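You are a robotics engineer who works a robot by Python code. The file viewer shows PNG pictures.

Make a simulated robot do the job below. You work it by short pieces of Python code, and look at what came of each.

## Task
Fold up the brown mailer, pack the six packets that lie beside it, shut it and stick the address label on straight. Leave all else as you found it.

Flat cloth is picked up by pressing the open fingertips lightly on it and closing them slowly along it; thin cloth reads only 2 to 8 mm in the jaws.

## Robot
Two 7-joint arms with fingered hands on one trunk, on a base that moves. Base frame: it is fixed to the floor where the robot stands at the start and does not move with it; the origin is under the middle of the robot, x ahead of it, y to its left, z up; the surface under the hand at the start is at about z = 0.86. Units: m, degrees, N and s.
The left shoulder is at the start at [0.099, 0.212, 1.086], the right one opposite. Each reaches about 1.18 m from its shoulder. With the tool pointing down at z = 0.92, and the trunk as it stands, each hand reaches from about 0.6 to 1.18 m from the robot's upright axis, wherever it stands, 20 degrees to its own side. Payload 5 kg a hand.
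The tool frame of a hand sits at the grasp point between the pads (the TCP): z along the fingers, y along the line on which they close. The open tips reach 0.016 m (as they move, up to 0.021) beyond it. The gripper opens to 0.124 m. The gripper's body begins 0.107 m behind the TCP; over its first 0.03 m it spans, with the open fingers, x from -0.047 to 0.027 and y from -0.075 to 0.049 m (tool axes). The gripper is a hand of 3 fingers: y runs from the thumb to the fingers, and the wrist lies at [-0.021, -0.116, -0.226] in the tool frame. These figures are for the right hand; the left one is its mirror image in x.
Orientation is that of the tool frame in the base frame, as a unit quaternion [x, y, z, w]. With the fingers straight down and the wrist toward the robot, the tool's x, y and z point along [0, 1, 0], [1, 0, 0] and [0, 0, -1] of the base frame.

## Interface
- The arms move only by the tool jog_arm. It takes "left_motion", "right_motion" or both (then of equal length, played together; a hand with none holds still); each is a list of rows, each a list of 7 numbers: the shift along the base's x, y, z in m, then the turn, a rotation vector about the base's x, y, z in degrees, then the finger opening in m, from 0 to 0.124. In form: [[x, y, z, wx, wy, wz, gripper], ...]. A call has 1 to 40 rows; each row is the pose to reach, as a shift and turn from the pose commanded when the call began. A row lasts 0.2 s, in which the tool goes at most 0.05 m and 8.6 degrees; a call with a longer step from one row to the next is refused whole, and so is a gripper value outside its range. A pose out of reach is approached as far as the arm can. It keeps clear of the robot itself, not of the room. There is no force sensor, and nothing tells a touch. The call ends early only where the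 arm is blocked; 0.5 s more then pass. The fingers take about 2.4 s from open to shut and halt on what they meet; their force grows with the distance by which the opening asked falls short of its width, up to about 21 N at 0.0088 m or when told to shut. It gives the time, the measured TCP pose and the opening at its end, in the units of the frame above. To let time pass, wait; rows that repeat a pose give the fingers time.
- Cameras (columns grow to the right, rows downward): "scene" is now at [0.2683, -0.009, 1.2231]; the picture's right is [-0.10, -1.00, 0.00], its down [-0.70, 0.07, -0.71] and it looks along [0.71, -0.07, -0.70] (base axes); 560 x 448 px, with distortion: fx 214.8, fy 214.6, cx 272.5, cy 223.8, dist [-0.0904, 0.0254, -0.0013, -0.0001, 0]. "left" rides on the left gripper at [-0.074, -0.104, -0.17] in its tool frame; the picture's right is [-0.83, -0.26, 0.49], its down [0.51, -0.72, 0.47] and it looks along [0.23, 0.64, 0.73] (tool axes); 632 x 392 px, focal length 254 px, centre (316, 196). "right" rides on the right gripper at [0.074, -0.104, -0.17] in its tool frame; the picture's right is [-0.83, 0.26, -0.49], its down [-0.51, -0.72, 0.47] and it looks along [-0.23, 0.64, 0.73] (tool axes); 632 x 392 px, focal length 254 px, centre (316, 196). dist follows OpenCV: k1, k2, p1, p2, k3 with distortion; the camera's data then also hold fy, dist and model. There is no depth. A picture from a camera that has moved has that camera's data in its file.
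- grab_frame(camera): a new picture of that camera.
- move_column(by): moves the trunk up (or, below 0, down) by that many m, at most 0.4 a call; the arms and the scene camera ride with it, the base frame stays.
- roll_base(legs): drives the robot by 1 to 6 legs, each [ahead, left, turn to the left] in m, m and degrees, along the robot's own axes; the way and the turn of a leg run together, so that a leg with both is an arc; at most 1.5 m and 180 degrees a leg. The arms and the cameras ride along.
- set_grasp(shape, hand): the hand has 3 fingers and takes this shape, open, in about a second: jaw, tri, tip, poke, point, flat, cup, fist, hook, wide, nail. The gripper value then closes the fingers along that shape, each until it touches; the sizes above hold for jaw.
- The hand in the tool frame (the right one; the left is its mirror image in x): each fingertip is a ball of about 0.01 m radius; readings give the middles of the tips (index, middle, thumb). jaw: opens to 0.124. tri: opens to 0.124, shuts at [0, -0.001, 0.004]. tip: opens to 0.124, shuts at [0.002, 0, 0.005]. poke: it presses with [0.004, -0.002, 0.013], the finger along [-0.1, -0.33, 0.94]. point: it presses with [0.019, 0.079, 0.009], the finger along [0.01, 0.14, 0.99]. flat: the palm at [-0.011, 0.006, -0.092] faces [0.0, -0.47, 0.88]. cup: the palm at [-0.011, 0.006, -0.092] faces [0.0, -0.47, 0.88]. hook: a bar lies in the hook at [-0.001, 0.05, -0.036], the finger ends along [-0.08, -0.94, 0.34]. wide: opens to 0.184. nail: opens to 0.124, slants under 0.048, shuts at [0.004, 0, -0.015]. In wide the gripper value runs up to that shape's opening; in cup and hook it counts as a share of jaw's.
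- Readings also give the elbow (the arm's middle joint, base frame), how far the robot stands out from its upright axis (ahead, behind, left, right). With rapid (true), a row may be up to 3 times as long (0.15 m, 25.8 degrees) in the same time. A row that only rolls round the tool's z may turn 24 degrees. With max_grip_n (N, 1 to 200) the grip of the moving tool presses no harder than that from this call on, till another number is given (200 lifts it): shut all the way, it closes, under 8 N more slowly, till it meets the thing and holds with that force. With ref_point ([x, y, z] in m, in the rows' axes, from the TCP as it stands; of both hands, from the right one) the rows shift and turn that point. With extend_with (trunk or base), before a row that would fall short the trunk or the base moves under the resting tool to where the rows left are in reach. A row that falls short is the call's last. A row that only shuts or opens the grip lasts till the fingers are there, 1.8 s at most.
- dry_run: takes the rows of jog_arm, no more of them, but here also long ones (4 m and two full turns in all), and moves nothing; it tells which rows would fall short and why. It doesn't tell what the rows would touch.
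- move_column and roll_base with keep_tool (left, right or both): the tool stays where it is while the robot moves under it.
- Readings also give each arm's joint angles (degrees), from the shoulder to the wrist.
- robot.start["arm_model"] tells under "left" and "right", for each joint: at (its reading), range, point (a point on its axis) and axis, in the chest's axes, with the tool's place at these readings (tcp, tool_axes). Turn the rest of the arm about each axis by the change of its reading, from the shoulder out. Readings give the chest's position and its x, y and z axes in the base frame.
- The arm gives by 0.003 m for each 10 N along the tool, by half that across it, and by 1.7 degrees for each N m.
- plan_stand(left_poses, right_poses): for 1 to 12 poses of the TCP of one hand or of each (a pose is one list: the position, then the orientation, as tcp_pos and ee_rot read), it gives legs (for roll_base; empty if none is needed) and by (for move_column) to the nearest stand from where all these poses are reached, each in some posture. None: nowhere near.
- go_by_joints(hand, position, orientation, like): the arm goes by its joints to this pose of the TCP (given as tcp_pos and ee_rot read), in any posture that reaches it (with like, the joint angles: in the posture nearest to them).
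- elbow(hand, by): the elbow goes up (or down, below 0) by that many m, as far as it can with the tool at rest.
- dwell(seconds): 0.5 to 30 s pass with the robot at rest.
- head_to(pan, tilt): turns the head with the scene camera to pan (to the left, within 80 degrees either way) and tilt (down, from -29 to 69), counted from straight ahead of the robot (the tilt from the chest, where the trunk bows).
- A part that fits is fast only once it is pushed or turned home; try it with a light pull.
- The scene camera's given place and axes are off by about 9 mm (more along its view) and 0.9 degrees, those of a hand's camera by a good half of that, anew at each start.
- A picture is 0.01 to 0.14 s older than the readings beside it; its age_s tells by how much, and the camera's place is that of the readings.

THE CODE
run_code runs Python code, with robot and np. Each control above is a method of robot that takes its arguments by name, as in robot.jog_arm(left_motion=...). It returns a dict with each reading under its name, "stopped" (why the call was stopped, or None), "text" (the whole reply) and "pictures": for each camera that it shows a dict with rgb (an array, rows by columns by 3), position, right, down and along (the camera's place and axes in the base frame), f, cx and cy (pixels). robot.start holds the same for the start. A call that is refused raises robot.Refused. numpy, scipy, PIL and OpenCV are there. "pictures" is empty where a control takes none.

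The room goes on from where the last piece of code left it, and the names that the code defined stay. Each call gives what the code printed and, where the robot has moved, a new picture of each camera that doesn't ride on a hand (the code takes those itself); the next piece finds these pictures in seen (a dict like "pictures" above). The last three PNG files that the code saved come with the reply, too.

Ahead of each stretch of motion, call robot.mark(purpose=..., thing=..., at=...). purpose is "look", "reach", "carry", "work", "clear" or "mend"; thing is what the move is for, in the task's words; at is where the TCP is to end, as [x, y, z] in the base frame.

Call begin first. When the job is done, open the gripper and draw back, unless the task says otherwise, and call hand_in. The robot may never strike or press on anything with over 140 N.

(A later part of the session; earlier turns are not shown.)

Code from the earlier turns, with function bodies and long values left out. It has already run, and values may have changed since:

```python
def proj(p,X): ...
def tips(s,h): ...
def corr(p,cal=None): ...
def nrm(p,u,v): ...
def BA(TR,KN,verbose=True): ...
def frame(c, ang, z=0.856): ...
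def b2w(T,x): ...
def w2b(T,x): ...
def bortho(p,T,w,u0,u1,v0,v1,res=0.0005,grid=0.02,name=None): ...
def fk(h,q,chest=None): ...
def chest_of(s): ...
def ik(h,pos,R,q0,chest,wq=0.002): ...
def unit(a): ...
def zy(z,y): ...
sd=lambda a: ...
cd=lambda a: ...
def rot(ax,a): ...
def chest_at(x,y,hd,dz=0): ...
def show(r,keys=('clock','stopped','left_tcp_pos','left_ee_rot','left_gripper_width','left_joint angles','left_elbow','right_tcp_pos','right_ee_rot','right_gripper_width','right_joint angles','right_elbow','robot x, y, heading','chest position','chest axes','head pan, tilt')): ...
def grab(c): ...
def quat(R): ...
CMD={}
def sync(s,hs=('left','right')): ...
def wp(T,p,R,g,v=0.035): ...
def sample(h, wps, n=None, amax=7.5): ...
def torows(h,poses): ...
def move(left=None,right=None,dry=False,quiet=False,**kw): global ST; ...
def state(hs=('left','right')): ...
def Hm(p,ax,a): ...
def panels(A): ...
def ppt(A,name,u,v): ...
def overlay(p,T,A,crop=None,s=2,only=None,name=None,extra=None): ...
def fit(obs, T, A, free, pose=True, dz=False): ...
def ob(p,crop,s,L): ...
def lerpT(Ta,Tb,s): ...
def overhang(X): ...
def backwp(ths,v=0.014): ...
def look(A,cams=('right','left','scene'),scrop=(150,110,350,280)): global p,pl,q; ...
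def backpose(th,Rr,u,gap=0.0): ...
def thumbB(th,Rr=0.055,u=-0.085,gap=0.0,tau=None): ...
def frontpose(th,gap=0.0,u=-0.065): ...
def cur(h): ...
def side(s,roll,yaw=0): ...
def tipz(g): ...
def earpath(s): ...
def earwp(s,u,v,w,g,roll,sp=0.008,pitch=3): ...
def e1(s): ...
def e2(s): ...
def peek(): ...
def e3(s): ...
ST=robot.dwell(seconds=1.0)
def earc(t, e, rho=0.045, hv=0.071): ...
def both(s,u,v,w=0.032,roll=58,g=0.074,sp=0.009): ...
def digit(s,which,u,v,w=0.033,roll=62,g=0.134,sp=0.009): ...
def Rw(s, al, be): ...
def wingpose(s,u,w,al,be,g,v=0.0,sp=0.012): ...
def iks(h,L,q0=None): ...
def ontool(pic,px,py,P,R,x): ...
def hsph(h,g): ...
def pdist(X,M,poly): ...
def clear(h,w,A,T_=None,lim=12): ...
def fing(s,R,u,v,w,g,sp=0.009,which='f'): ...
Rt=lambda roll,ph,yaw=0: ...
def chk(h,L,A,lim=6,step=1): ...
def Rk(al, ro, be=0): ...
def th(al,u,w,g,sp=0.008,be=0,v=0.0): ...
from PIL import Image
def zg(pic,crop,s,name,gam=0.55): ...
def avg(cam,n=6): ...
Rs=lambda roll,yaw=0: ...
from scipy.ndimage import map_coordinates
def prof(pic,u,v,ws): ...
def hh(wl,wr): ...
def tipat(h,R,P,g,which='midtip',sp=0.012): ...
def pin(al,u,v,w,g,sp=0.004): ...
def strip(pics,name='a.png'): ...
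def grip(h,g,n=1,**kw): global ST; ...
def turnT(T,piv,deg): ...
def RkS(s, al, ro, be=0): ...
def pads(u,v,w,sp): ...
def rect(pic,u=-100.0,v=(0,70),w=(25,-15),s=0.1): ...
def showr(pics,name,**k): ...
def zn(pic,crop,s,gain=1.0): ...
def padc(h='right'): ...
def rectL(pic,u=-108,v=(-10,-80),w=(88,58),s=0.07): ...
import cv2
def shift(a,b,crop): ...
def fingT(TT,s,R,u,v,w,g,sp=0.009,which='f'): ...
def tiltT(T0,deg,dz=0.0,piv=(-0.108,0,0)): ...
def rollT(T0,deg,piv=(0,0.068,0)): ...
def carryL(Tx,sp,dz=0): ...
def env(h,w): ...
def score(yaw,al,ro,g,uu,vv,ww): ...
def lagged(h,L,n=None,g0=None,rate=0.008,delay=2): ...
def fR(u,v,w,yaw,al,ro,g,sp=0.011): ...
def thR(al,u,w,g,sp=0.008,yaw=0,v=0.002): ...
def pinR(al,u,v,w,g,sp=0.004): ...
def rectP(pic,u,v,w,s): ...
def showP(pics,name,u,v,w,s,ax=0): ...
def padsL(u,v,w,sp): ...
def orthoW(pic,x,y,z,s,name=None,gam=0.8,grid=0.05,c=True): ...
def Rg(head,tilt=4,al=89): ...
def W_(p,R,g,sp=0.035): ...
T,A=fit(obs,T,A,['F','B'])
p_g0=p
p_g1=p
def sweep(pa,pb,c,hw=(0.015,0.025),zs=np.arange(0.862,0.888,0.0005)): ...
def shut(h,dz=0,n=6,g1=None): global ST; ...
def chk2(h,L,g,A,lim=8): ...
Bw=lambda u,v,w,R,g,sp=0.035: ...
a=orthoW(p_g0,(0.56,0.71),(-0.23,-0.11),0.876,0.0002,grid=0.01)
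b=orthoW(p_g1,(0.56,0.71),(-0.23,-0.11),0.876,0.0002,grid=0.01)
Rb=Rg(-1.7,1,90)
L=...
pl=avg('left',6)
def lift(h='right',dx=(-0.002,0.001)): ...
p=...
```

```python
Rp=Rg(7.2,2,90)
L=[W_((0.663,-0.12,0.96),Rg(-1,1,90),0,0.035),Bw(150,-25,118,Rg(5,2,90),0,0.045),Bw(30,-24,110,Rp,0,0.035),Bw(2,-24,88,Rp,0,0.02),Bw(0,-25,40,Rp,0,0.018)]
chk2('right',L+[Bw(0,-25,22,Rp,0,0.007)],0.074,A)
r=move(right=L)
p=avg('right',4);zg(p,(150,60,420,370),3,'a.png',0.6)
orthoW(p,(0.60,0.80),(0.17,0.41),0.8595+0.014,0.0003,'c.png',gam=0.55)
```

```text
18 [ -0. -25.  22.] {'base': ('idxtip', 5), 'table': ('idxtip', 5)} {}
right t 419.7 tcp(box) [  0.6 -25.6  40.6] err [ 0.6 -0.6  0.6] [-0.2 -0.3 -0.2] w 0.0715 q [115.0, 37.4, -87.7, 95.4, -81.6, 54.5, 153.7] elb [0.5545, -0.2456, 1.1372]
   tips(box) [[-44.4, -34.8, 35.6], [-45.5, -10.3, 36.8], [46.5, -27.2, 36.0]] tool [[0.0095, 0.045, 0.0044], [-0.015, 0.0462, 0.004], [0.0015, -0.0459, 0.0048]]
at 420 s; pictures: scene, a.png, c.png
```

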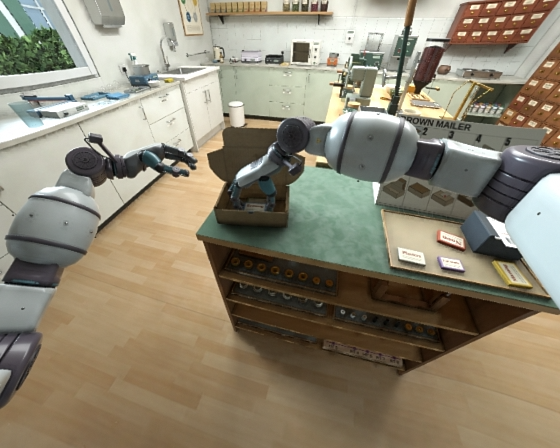

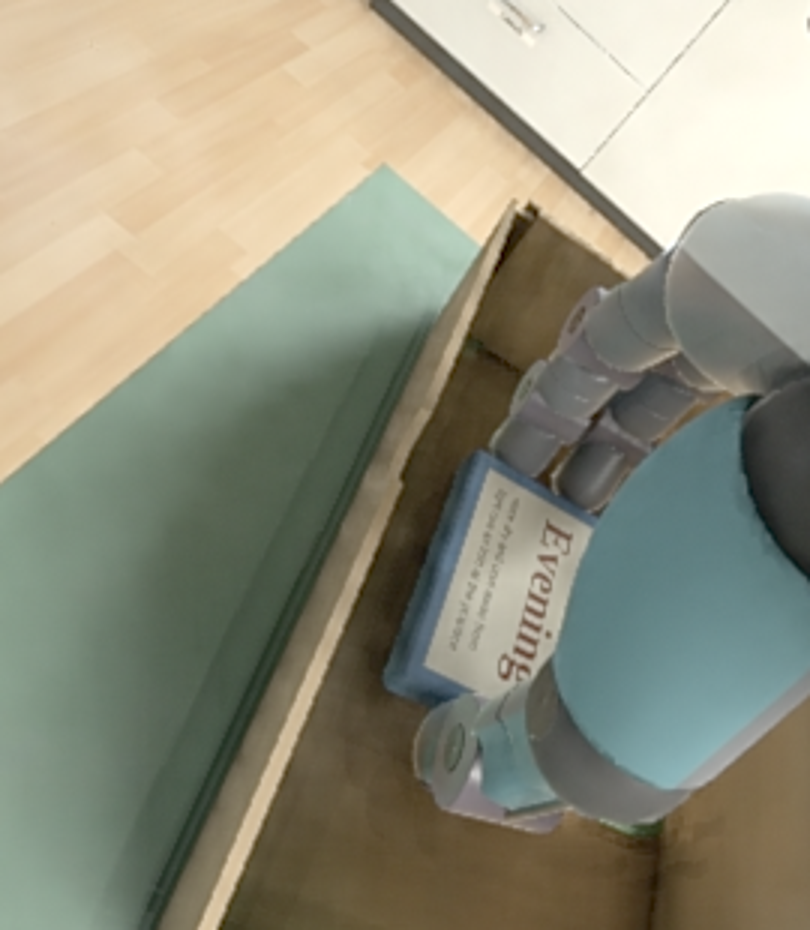

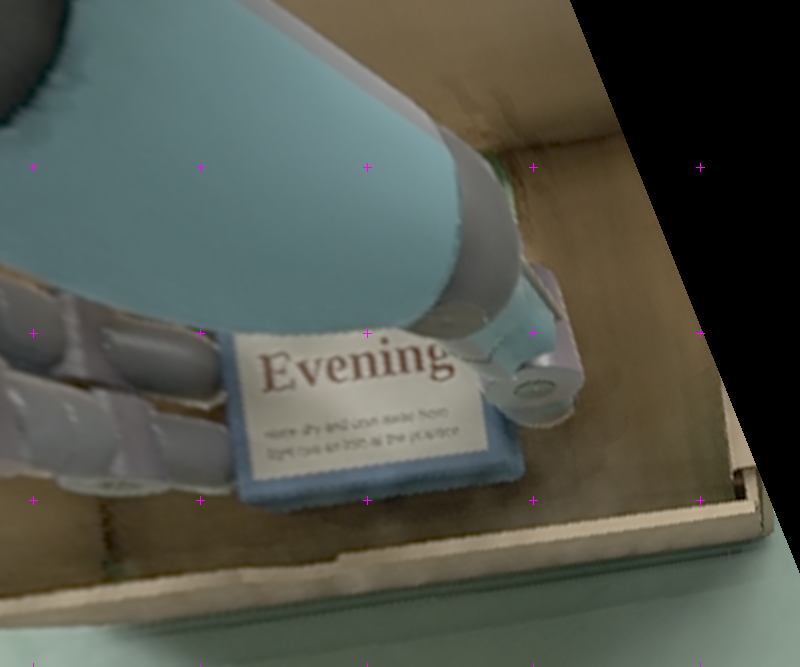

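```python
r=move(right=[Bw(0,-25,22,Rp,0,0.008)])
robot.mark(purpose='clear',thing='blue packet',at=b2w(T,(0,-0.025,0.022)).round(3).tolist())
r=grip('right',0.084)
Rw=Rg(-5.3,0.5,90)
L=[Bw(0,-25,45,Rp,0.084,0.015),Bw(3,-25,90,Rp,0.084,0.025),Bw(30,-28,112,Rp,0.082,0.035),Bw(150,-55,118,Rg(4,2,90),0.079,0.045),
   W_((0.598,-0.125,0.955),Rg(-4,1,90),0.079,0.045),W_((0.592,-0.172,0.915),Rw,0.079,0.025),W_((0.592,-0.1745,0.8895),Rw,0.079,0.012)]
chk2('right',L,0.084,A)
robot.mark(purpose='reach',thing='white packet',at=[0.592,-0.176,0.881])
r=move(right=L);print(ST['right_tcp_pos'],tips(ST,'right').round(4))
p=avg('right',6);pl=avg('left',6)
orthoW(p,(0.52,0.67),(-0.33,-0.10),0.873,0.0002,'a.png',grid=0.01)
zg(p,(250,160,390,370),5,'b.png',0.8)
zg(pl,(290,230,460,392),6,'c.png',0.55)
```

```text
right t 420.6 tcp(box) [  1.2 -26.5  23.7] err [ 1.2 -1.5  1.7] [ 0.2 -0.2 -0.2] w 0.0714 q [113.8, 37.3, -88.0, 95.1, -82.4, 53.5, 153.3] elb [0.5507, -0.2466, 1.1265]
   tips(box) [[-43.8, -35.6, 18.7], [-44.9, -11.2, 20.1], [46.2, -27.9, 19.9]] tool [[0.0095, 0.045, 0.0044], [-0.015, 0.0462, 0.004], [0.0013, -0.045, 0.0039]]
right t 421.9 tcp(box) [  0.4 -26.2  22.7] err [ 0.4 -1.2  0.7] [ 0.1 -0.2 -0.2] w 0.0849 q [113.8, 37.3, -88.0, 95.1, -82.4, 53.5, 153.3] elb [0.5507, -0.2466, 1.1265]
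   tips(box) [[-51.4, -34.2, 17.2], [-51.5, -9.6, 18.2], [52.9, -26.0, 18.5]] tool [[0.0084, 0.0518, 0.005], [-0.0162, 0.052, 0.0049], [-0.0003, -0.0525, 0.0044]]
17 [ 449. -162.   30.] {} {'tray': ('idxtip', -2)}
right t 425.9 tcp(box) [ 449.8 -161.    30.8] err [1.  0.8 0.8] [-0.   0.  -0.2] w 0.0812 q [106.3, 92.1, -83.6, 117.4, -65.3, 55.8, 128.2] elb [0.2599, -0.567, 1.1782]
   tips(box) [[400.6, -158.8, 25.3], [405.2, -135.4, 26.1], [499.5, -172.8, 26.8]] tool [[0.0087, 0.0485, 0.0054], [-0.0151, 0.0492, 0.0048], [0.0005, -0.0511, 0.004]]
[0.5929, -0.1754, 0.8903] [[ 0.5889 -0.1263  0.8848]
 [ 0.6127 -0.1279  0.8856]
 [ 0.5875 -0.2262  0.8863]]
at 426 s; pictures: scene, a.png, b.png, c.png
```

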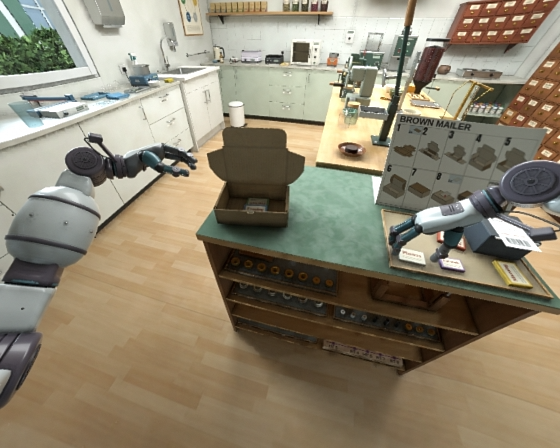

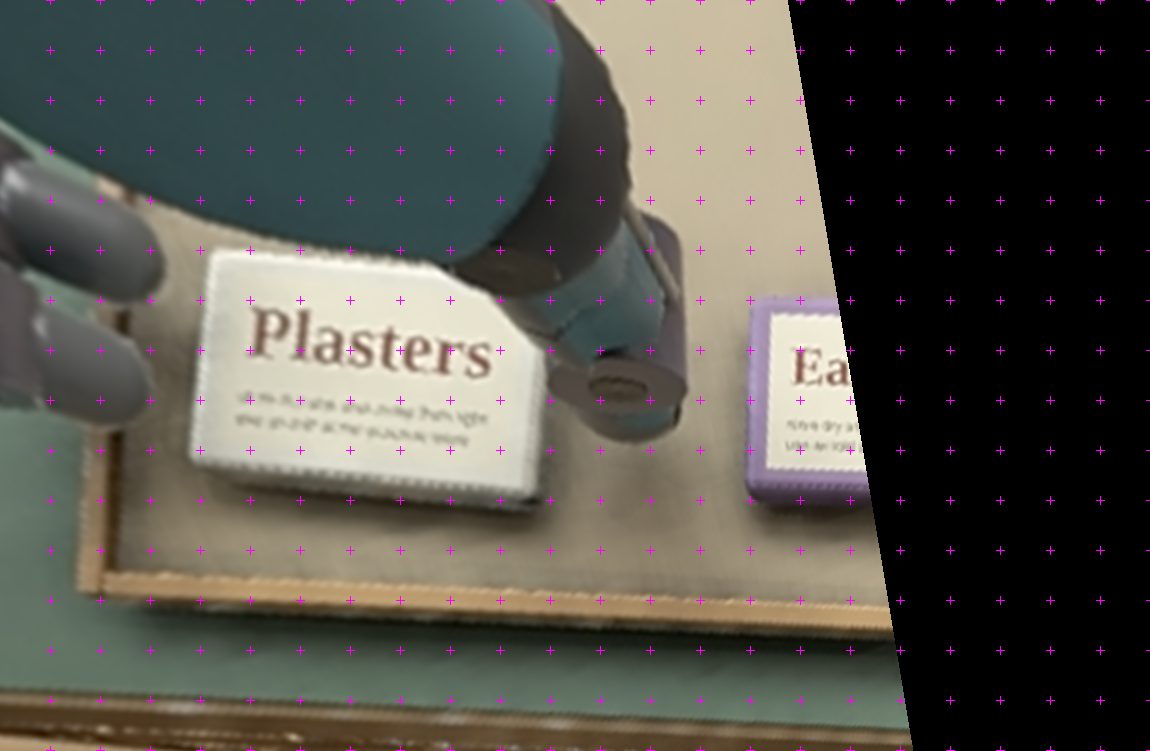

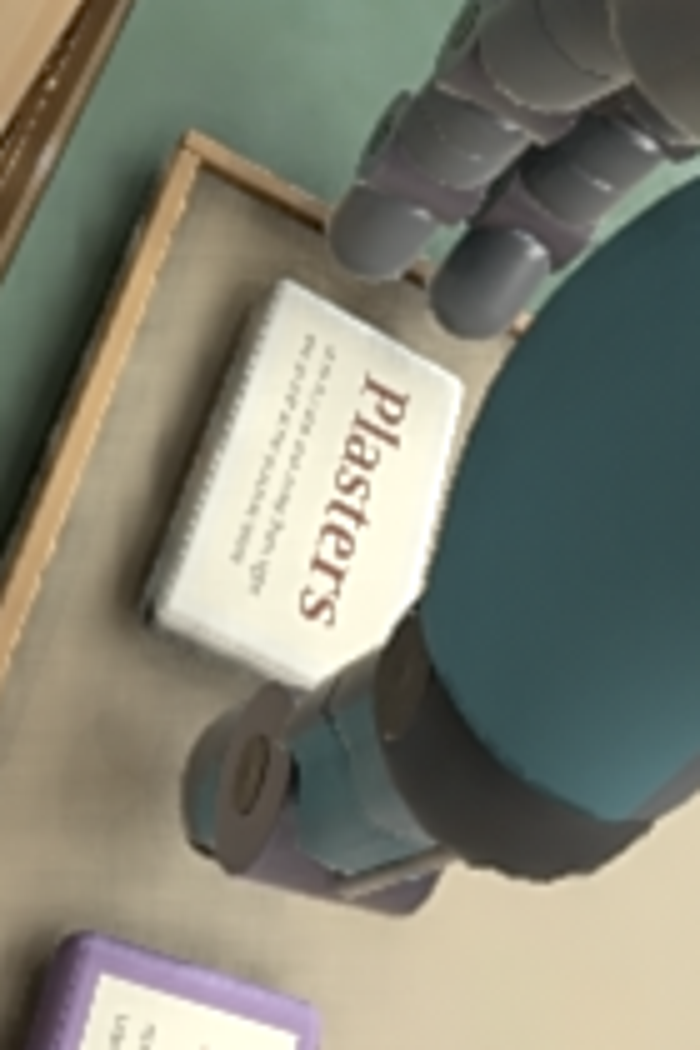

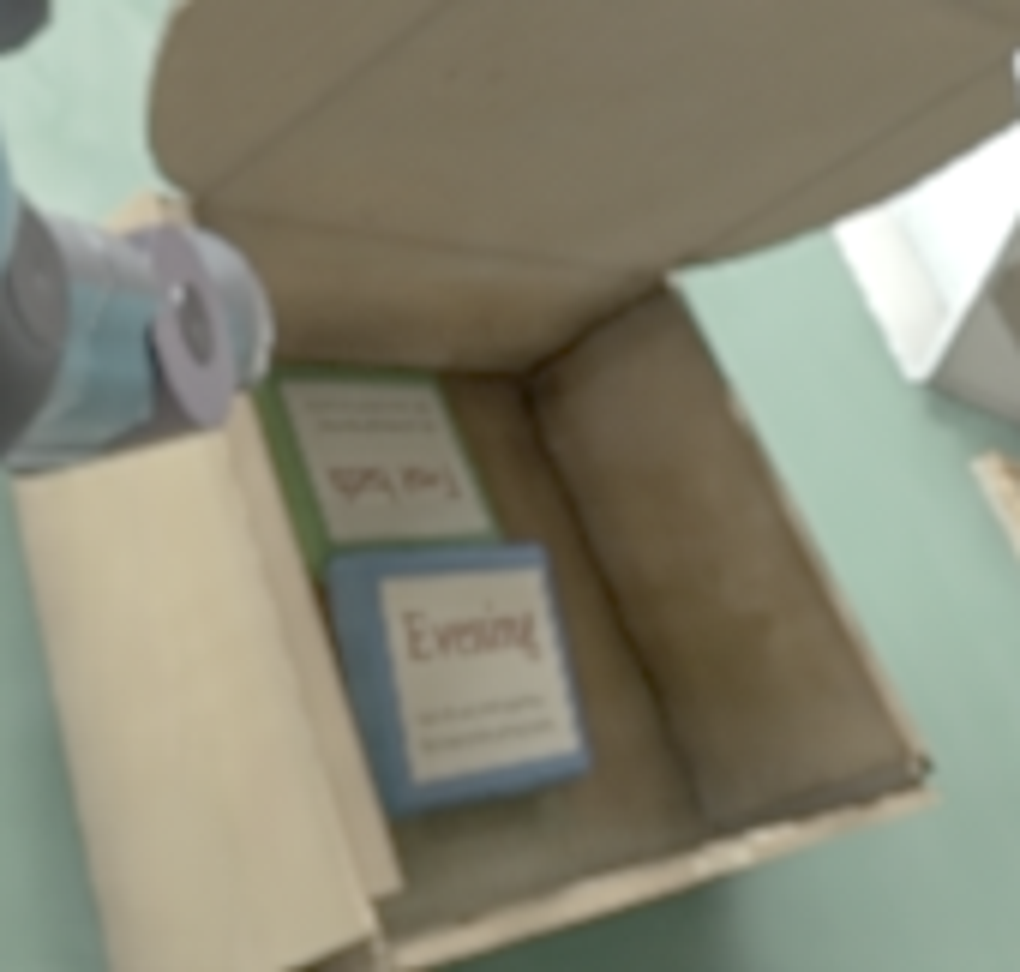

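```python
p_w0=p;pl=avg('left',10);q=avg('scene',10)
def orthoB(pic,u,v,w,s,name=None,gam=0.55,T_=None,grid=20):
    T_=T if T_ is None else T_;ref=corr(pic)
    us=np.arange(u[0],u[1],s);vs=np.arange(v[1],v[0],-s);Uu,Vv=np.meshgrid(us,vs)
    Pw=b2w(T_,np.stack([Uu,Vv,np.full_like(Uu,w)],-1).reshape(-1,3)/1000);P=np.array(proj(ref,Pw))
    im=np.stack([map_coordinates(pic['rgb'][...,k].astype(float),[P[:,1],P[:,0]],order=3) for k in range(3)],-1).reshape(*Uu.shape,3)
    im=np.ascontiguousarray(((im.clip(0,255)/255)**gam*255).astype('uint8'))
    if grid:
        for a in np.arange(np.ceil(u[0]/grid)*grid,u[1],grid):
            for b in np.arange(np.ceil(v[0]/grid)*grid,v[1],grid):
                cv2.drawMarker(im,(int(round((a-u[0])/s)),int(round((v[1]-b)/s))),(255,0,255) if a and b else (0,255,255),cv2.MARKER_CROSS,7,1)
    if name: Image.fromarray(im).save(name)
    return im
Image.fromarray(np.hstack([orthoB(x,(-70.,80.),(-80.,80.),14,0.25) for x in (pl,q)])).save('a.png')
zg(q,(225,180,290,228),16,'b.png',0.5)
```

```text
at 426 s; pictures: a.png, b.png
```

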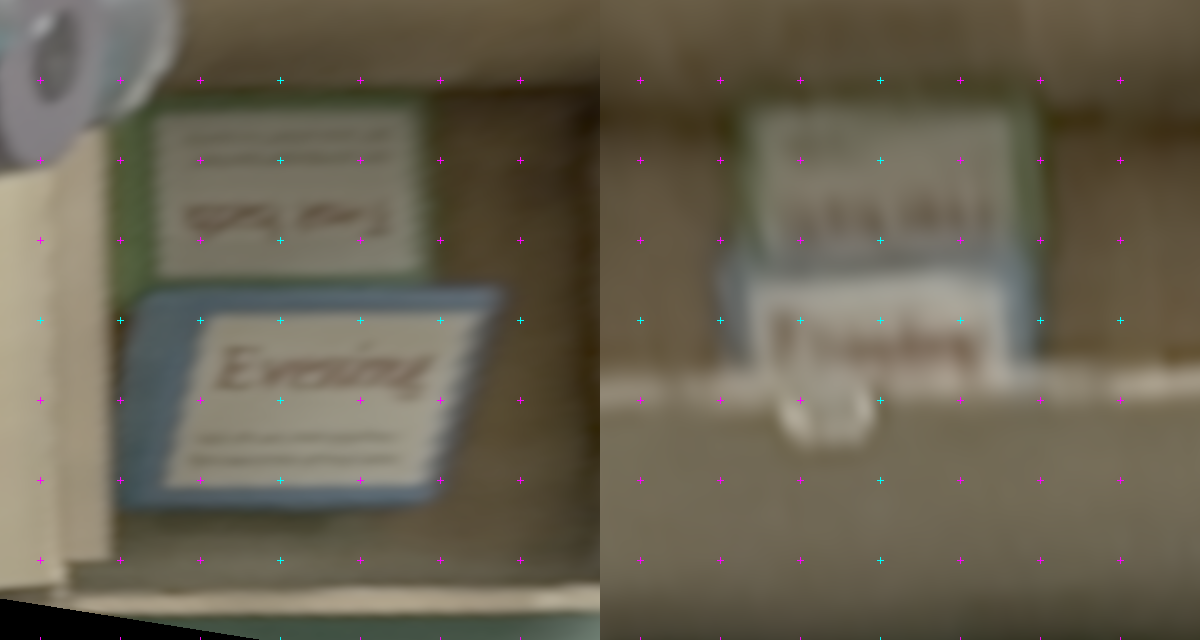

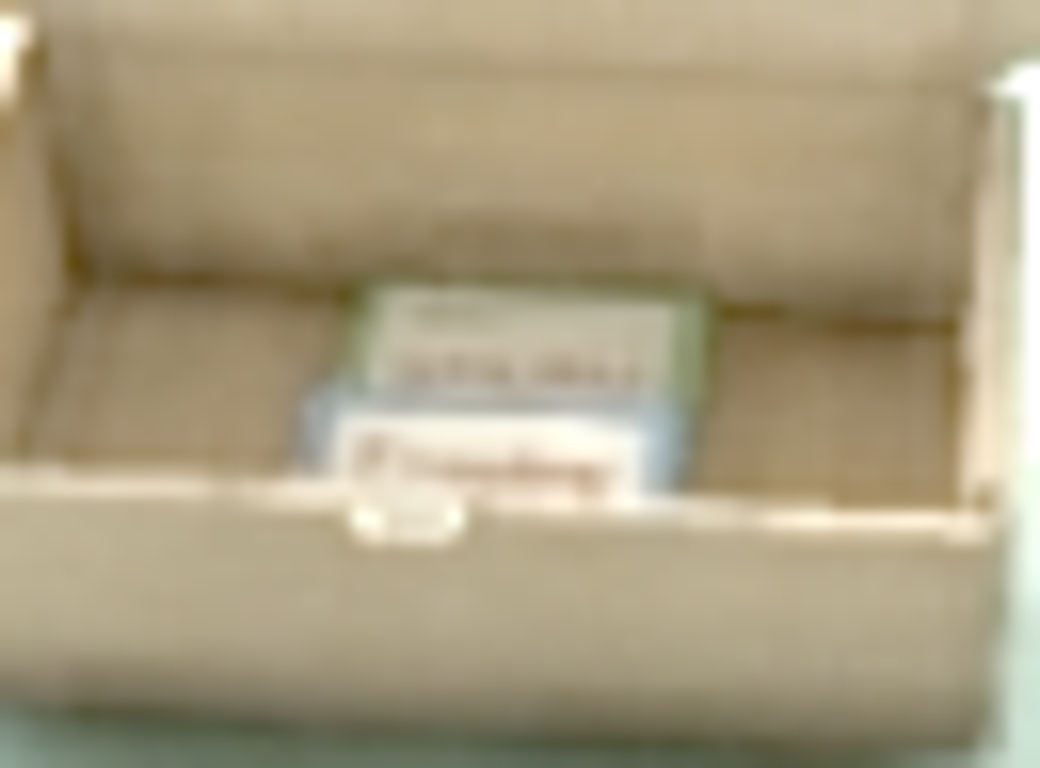

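```python
robot.mark(purpose='reach',thing='white packet',at=[0.592,-0.177,0.881])
r=move(right=[W_((0.5915,-0.176,0.884),Rw,0.079,0.006),W_((0.5915,-0.1775,0.8808),Rw,0.079,0.004)]);print(ST['right_tcp_pos'],tips(ST,'right').round(4))
r=shut('right',0,5)
p=avg('right',3);zg(p,(250,160,390,370),5,'a.png',0.8)
if ST['right_gripper_width']>0.058:
    robot.mark(purpose='carry',thing='white packet',at=b2w(T,(0,0.027,0.033)).round(3).tolist())
    r=lift()
    p=avg('right',3);zg(p,(250,160,390,370),5,'b.png',0.8)
```

```text
right t 426.6 tcp(box) [ 452.8 -162.5   22.7] err [1.1 0.2 1.4] [ 0.1  0.  -0.1] w 0.0812 q [105.6, 92.3, -84.0, 117.4, -65.3, 54.9, 127.3] elb [0.2572, -0.5702, 1.1784]
   tips(box) [[403.6, -160.4, 17.2], [408.1, -137.0, 18.1], [502.6, -174.2, 18.7]] tool [[0.0087, 0.0485, 0.0054], [-0.0151, 0.0492, 0.0048], [0.0005, -0.0511, 0.004]]
[0.5918, -0.1786, 0.8822] [[ 0.5877 -0.1295  0.8767]
 [ 0.6115 -0.131   0.8776]
 [ 0.5865 -0.2294  0.8782]]
right t 427.8 tcp(box) [ 452.8 -162.6   22.8] err [1.1 0.1 1.5] [ 0.1  0.  -0.1] w 0.0674 q [105.6, 92.3, -84.0, 117.4, -65.3, 54.9, 127.4] elb [0.2572, -0.5702, 1.1784]
   tips(box) [[411.3, -161.8, 17.4], [417.2, -137.9, 18.2], [499.6, -173.2, 19.2]] tool [[0.0083, 0.0407, 0.0053], [-0.0163, 0.0402, 0.0048], [0.0001, -0.0479, 0.0036]]
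[0.5917, -0.1786, 0.8823] [[0.5873, -0.1373, 0.8769], [0.6117, -0.1401, 0.8777], [0.5871, -0.2263, 0.8787]]
right t 428.8 tcp(box) [ 451.7 -164.8   49.5] err [ 1.3 -0.3  0.2] [ 0.2 -0.1 -0.1] w 0.0642 q [106.6, 92.9, -81.6, 118.2, -64.8, 57.6, 129.1] elb [0.2538, -0.5709, 1.1811]
   tips(box) [[410.2, -164.0, 44.0], [416.1, -140.3, 45.7], [496.7, -175.2, 46.5]] tool [[0.0083, 0.0407, 0.0053], [-0.0161, 0.0402, 0.0039], [0.0004, -0.0461, 0.0031]]
at 429 s; pictures: scene, a.png, b.png
```

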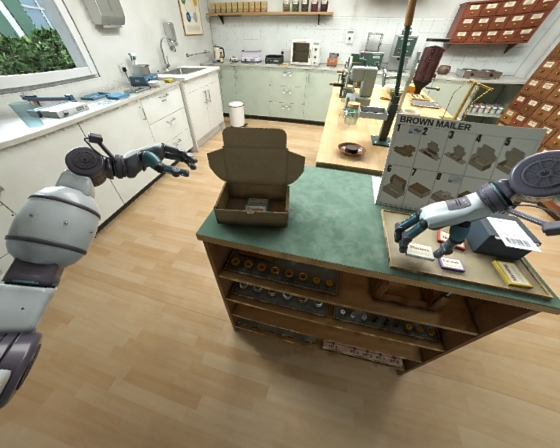

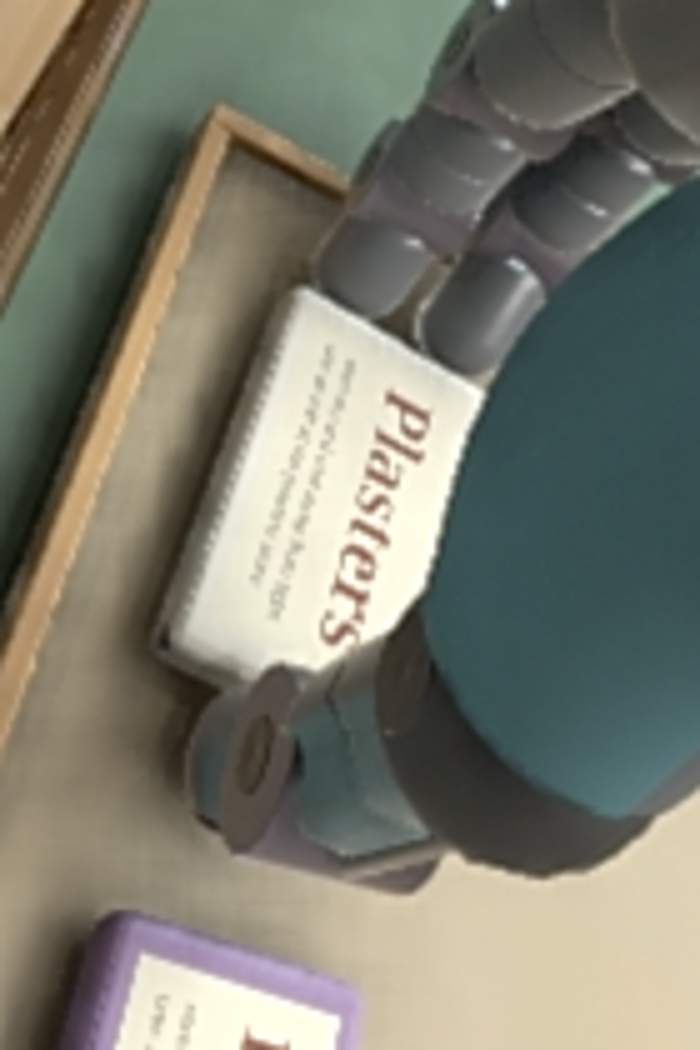

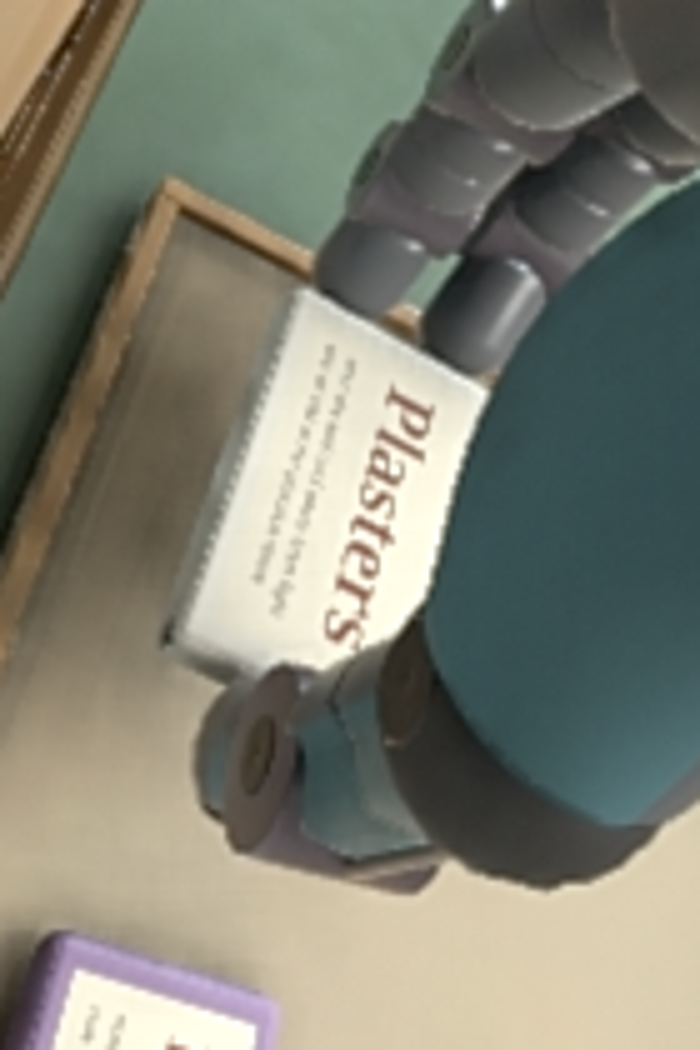

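```python
import time
pa=p;p=avg('right',4);pl=avg('left',4)
print(p['state']['clock'],p['state']['right_gripper_width'],p['state']['right_fingertips'])
zg(p,(250,160,390,370),5,'a.png',0.8)
zg(pl,(460,320,550,392),10,'b.png',0.8)
q=avg('scene',4);zg(q,(385,215,475,275),11,'c.png',0.8)
```

```text
Traceback (most recent call last):
  File "code210", line 3, in <module>
    print(p['state']['clock'],p['state']['right_gripper_width'],p['state']['right_fingertips'])
          ~~~~~~~~~~^^^^^^^^^
KeyError: 'clock'
at 429 s; pictures: none, as the robot has not moved
```

```python
print(p['state'].keys())
zg(p,(250,160,390,370),5,'a.png',0.8)
zg(pl,(460,320,550,392),10,'b.png',0.8)
q=avg('scene',4);zg(q,(385,215,475,275),11,'c.png',0.8)
```

```text
dict_keys(['stopped', 'text', 'taken'])
at 429 s; pictures: a.png, b.png, c.png
```

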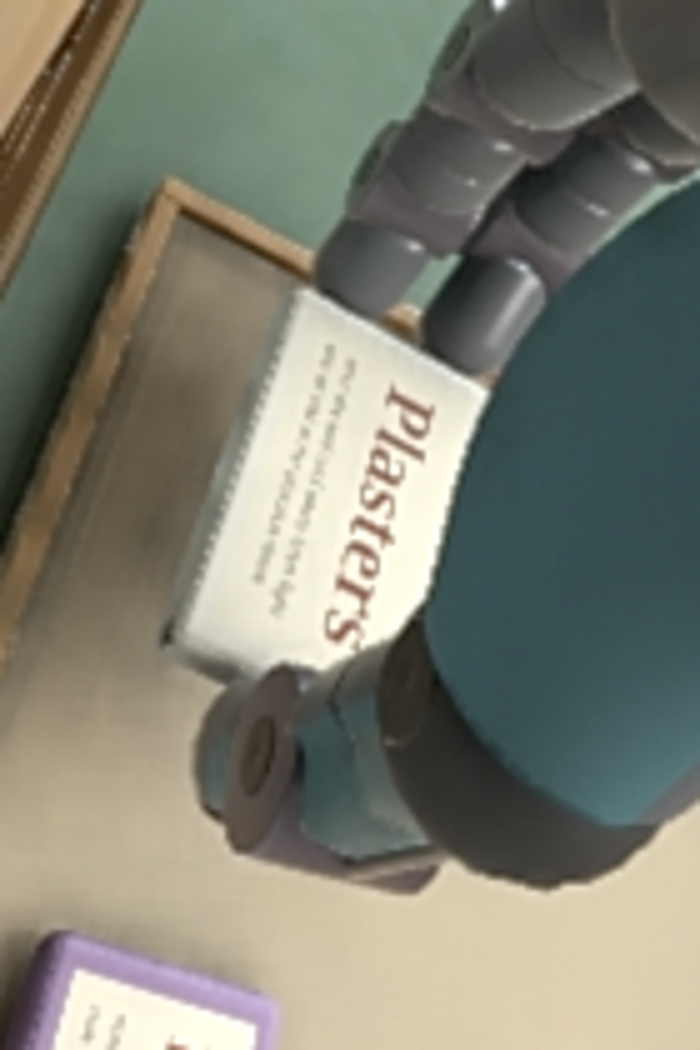

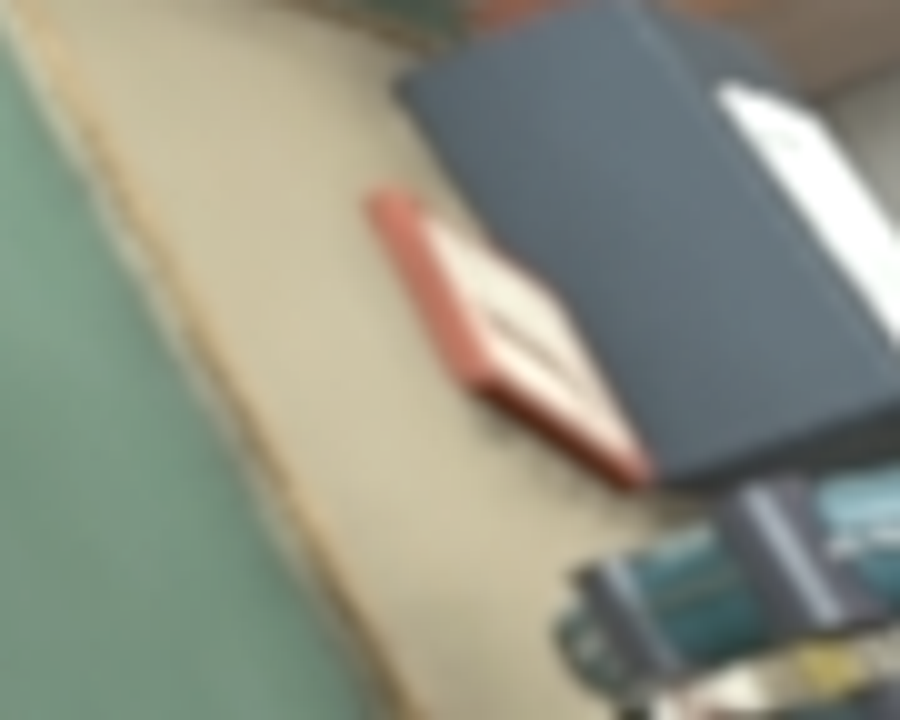

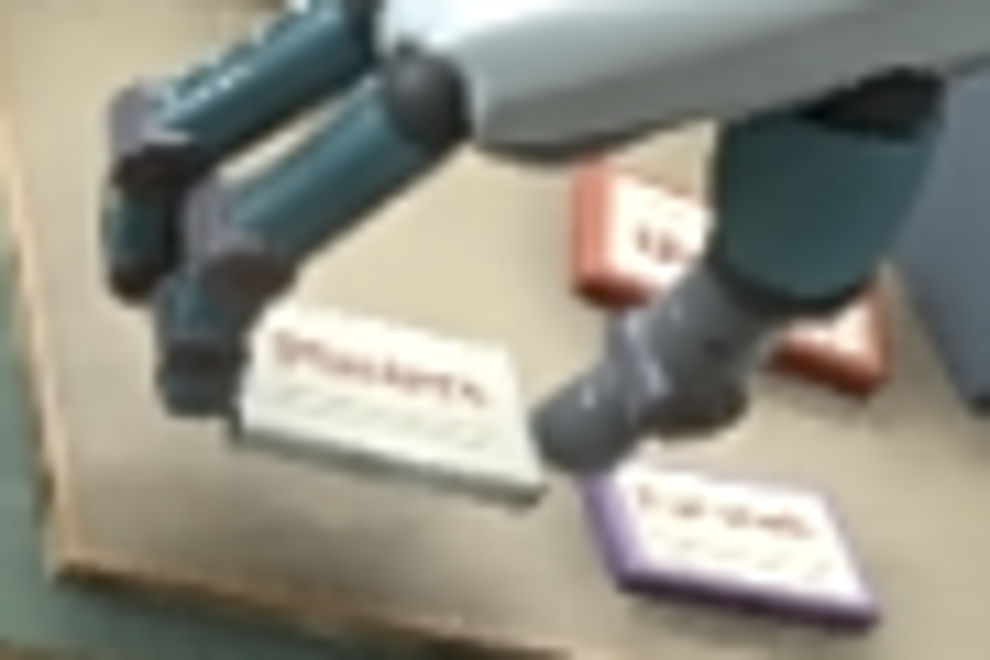

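```python
Rp=Rg(7.2,10,90)
L=[W_((0.60,-0.12,0.945),Rg(-4,1,90),0,0.03),Bw(160,-30,112,Rg(4,6,90),0,0.04),Bw(30,8,110,Rg(7.2,9,90),0,0.03),Bw(2,20,85,Rp,0,0.02),Bw(-2,26,48,Rp,0,0.015),Bw(-2,26,38,Rp,0,0.008)]
chk2('right',L,0.066,A)
r=move(right=L)
p=avg('right',4);zg(p,(200,160,390,370),4,'a.png',0.6)
pl=avg('left',6);zg(pl,(290,230,460,392),6,'b.png',0.5)
orthoB(p,(-70.,80.),(-80.,80.),24,0.2,'c.png')
```

```text
17 [-1. 24. 58.] {'tuck': ('wrist', 5)} {}
18 [-2. 26. 46.] {'tuck': ('wrist', 4)} {}
19 [-2. 26. 38.] {'tuck': ('wrist', 2)} {}
right t 433.2 tcp(box) [-0.9 26.3 38.1] err [1.1 0.3 0.1] [-0.  -0.3 -0.1] w 0.0642 q [115.5, 36.1, -88.3, 91.7, -86.6, 51.3, 150.1] elb [0.556, -0.2347, 1.1392]
   tips(box) [[-41.6, 19.1, 31.2], [-41.0, 42.9, 36.9], [45.2, 26.3, 35.2]] tool [[0.0083, 0.0407, 0.0053], [-0.0161, 0.0402, 0.0039], [0.0004, -0.0461, 0.0031]]
at 433 s; pictures: scene, a.png, b.png, c.png
```

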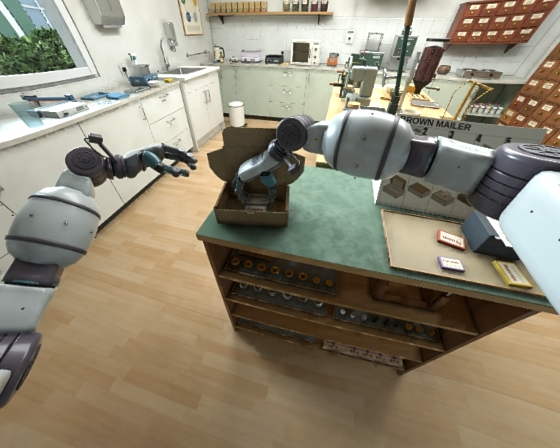

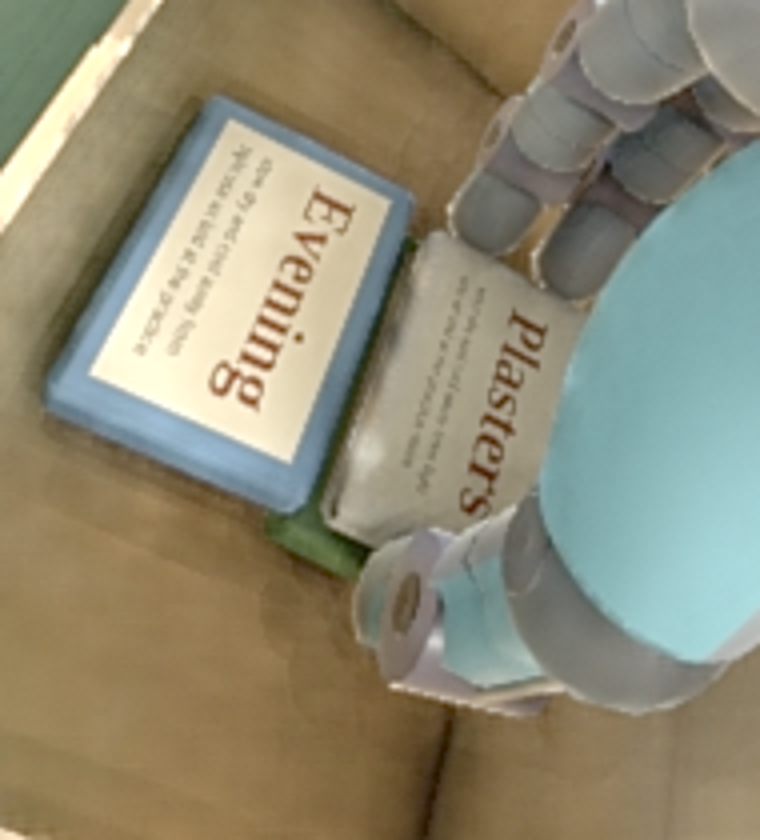

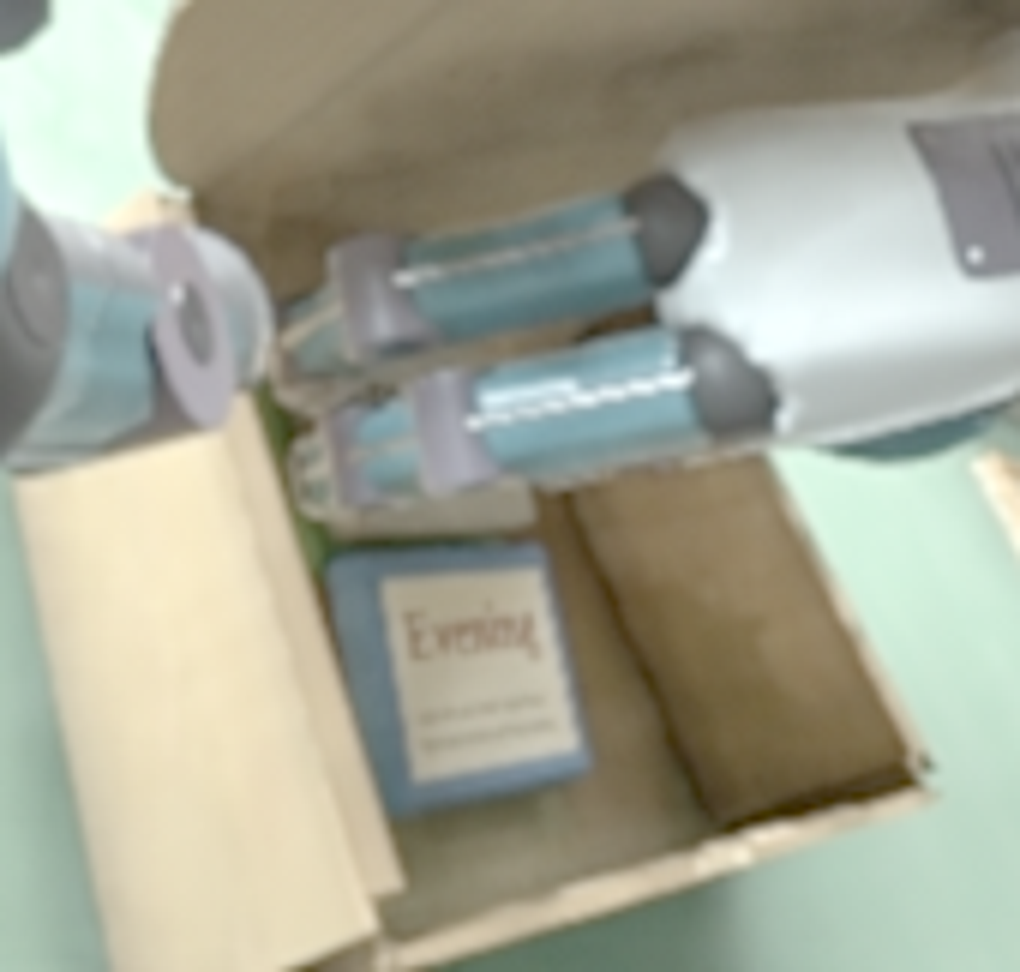

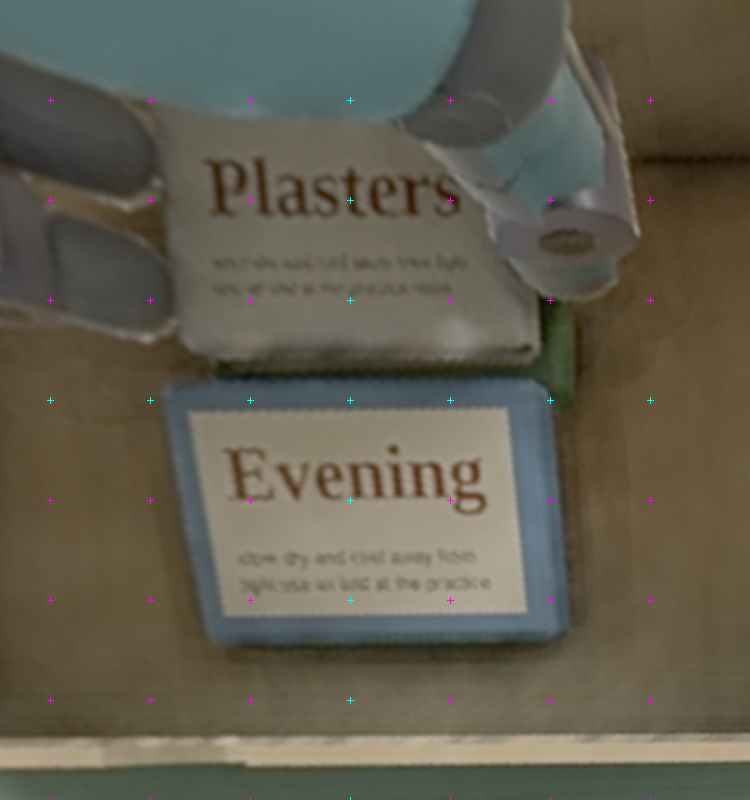

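```python
robot.mark(purpose='mend',thing='blue packet',at=b2w(T,(-0.002,0.019,0.037)).round(3).tolist())
r=move(right=[Bw(-2,18.5,37,Rp,0,0.004)])
p=avg('right',4)
pl=avg('left',6);zg(pl,(290,230,460,392),6,'b.png',0.5)
orthoB(p,(-70.,80.),(-80.,80.),16,0.2,'c.png')
```

```text
right t 434.1 tcp(box) [-0.4 18.  38. ] err [ 1.6 -0.5  1. ] [-0.  -0.3 -0.1] w 0.0642 q [115.4, 36.5, -88.5, 93.1, -87.3, 51.1, 151.3] elb [0.556, -0.2341, 1.1385]
   tips(box) [[-41.1, 10.9, 31.1], [-40.6, 34.7, 36.8], [45.7, 18.1, 35.1]] tool [[0.0083, 0.0407, 0.0053], [-0.0161, 0.0402, 0.0039], [0.0004, -0.0461, 0.0031]]
at 434 s; pictures: scene, b.png, c.png
```

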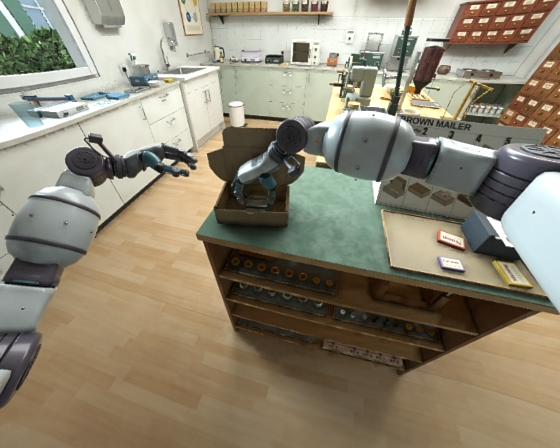

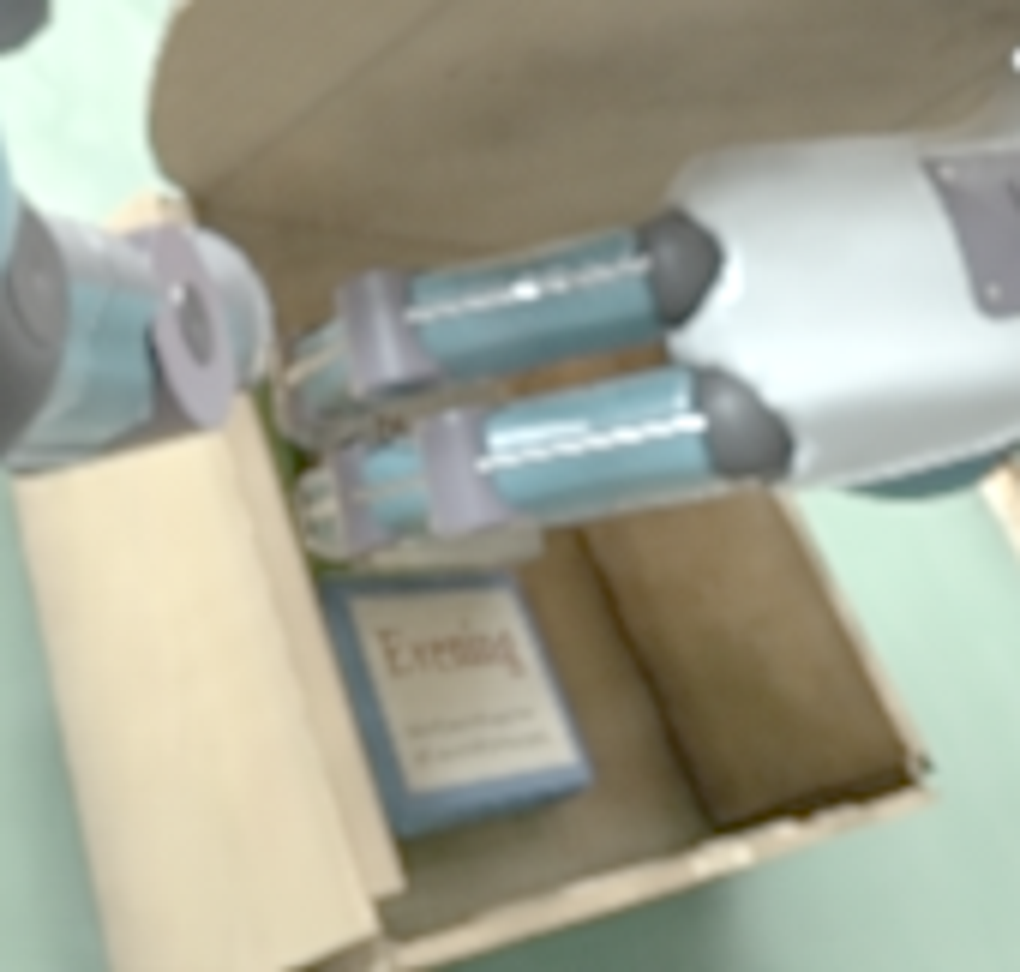

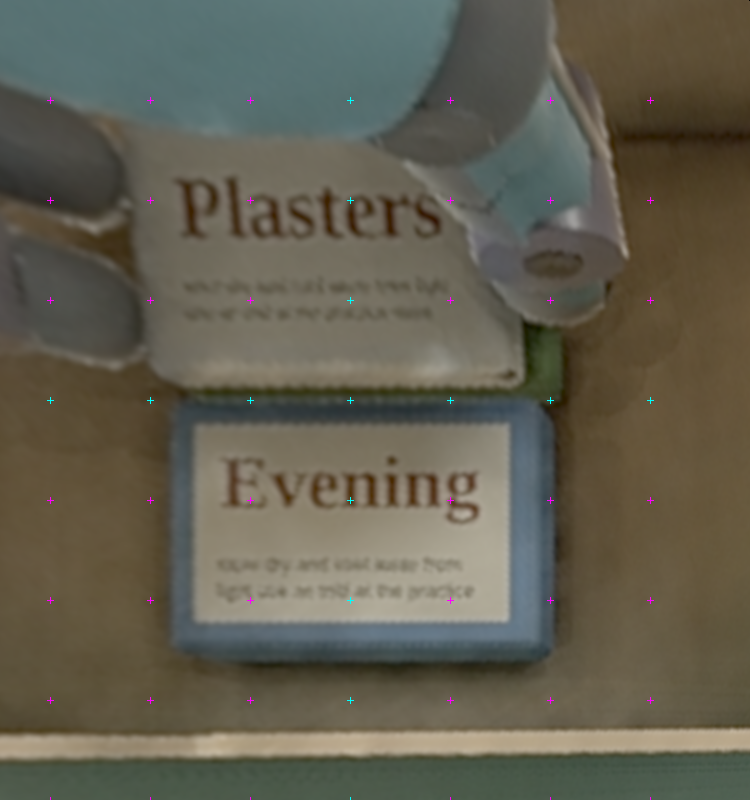

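```python
robot.mark(purpose='carry',thing='white packet',at=b2w(T,(-0.001,0.023,0.035)).round(3).tolist())
r=move(right=[Bw(-1,23,37,Rp,0,0.005),Bw(-1,23.5,34.5,Rp,0,0.004)])
robot.mark(purpose='clear',thing='white packet',at=b2w(T,(-0.001,0.023,0.035)).round(3).tolist())
r=grip('right',0.080)
Ru=Rg(-1,0.5,90)
L=[Bw(0,20,55,Rp,0.080,0.015),Bw(4,10,92,Rg(7.2,9,90),0.080,0.025),Bw(30,-4,112,Rg(7,7,90),0.078,0.035),Bw(160,-50,118,Rg(4,3,90),0.074,0.047),
   W_((0.595,-0.225,0.955),Rg(0,1,90),0.072,0.047),W_((0.5875,-0.274,0.915),Ru,0.072,0.025),W_((0.5875,-0.277,0.892),Ru,0.072,0.012)]
chk2('right',L,0.08,A);move(right=L,dry=True)
p=avg('right',4);orthoB(p,(-70.,80.),(-80.,80.),22,0.2,'c.png')
```

```text
right t 434.8 tcp(box) [ 0.9 23.9 34. ] err [ 1.9  0.4 -0.5] [-0.  -0.3 -0.1] w 0.0642 q [115.1, 36.3, -88.3, 92.2, -86.9, 51.1, 150.3] elb [0.5563, -0.2361, 1.1389]
   tips(box) [[-39.7, 16.8, 27.1], [-39.2, 40.5, 32.8], [47.1, 24.0, 31.1]] tool [[0.0083, 0.0407, 0.0053], [-0.0161, 0.0402, 0.0039], [0.0004, -0.0461, 0.0031]]
right t 436.1 tcp(box) [ 0.9 23.7 34.3] err [ 1.9  0.2 -0.2] [-0.  -0.3 -0.1] w 0.0777 q [115.2, 36.3, -88.3, 92.2, -87.0, 51.1, 150.3] elb [0.5563, -0.2361, 1.1389]
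   tips(box) [[-48.7, 17.2, 29.1], [-47.9, 40.3, 33.2], [51.6, 24.0, 31.5]] tool [[0.0074, 0.0496, 0.0037], [-0.0161, 0.0489, 0.0037], [0.0001, -0.0507, 0.0031]]
19 [ 550. -179.   32.] {} {'tray': ('idxtip', 0)}
20 rows: every row is in reach
right fingertips at the last pose, as now bent (base frame): [[0.581, -0.228, 0.888], [0.605, -0.23, 0.888], [0.587, -0.329, 0.89]]
at 436 s; pictures: scene, c.png
```

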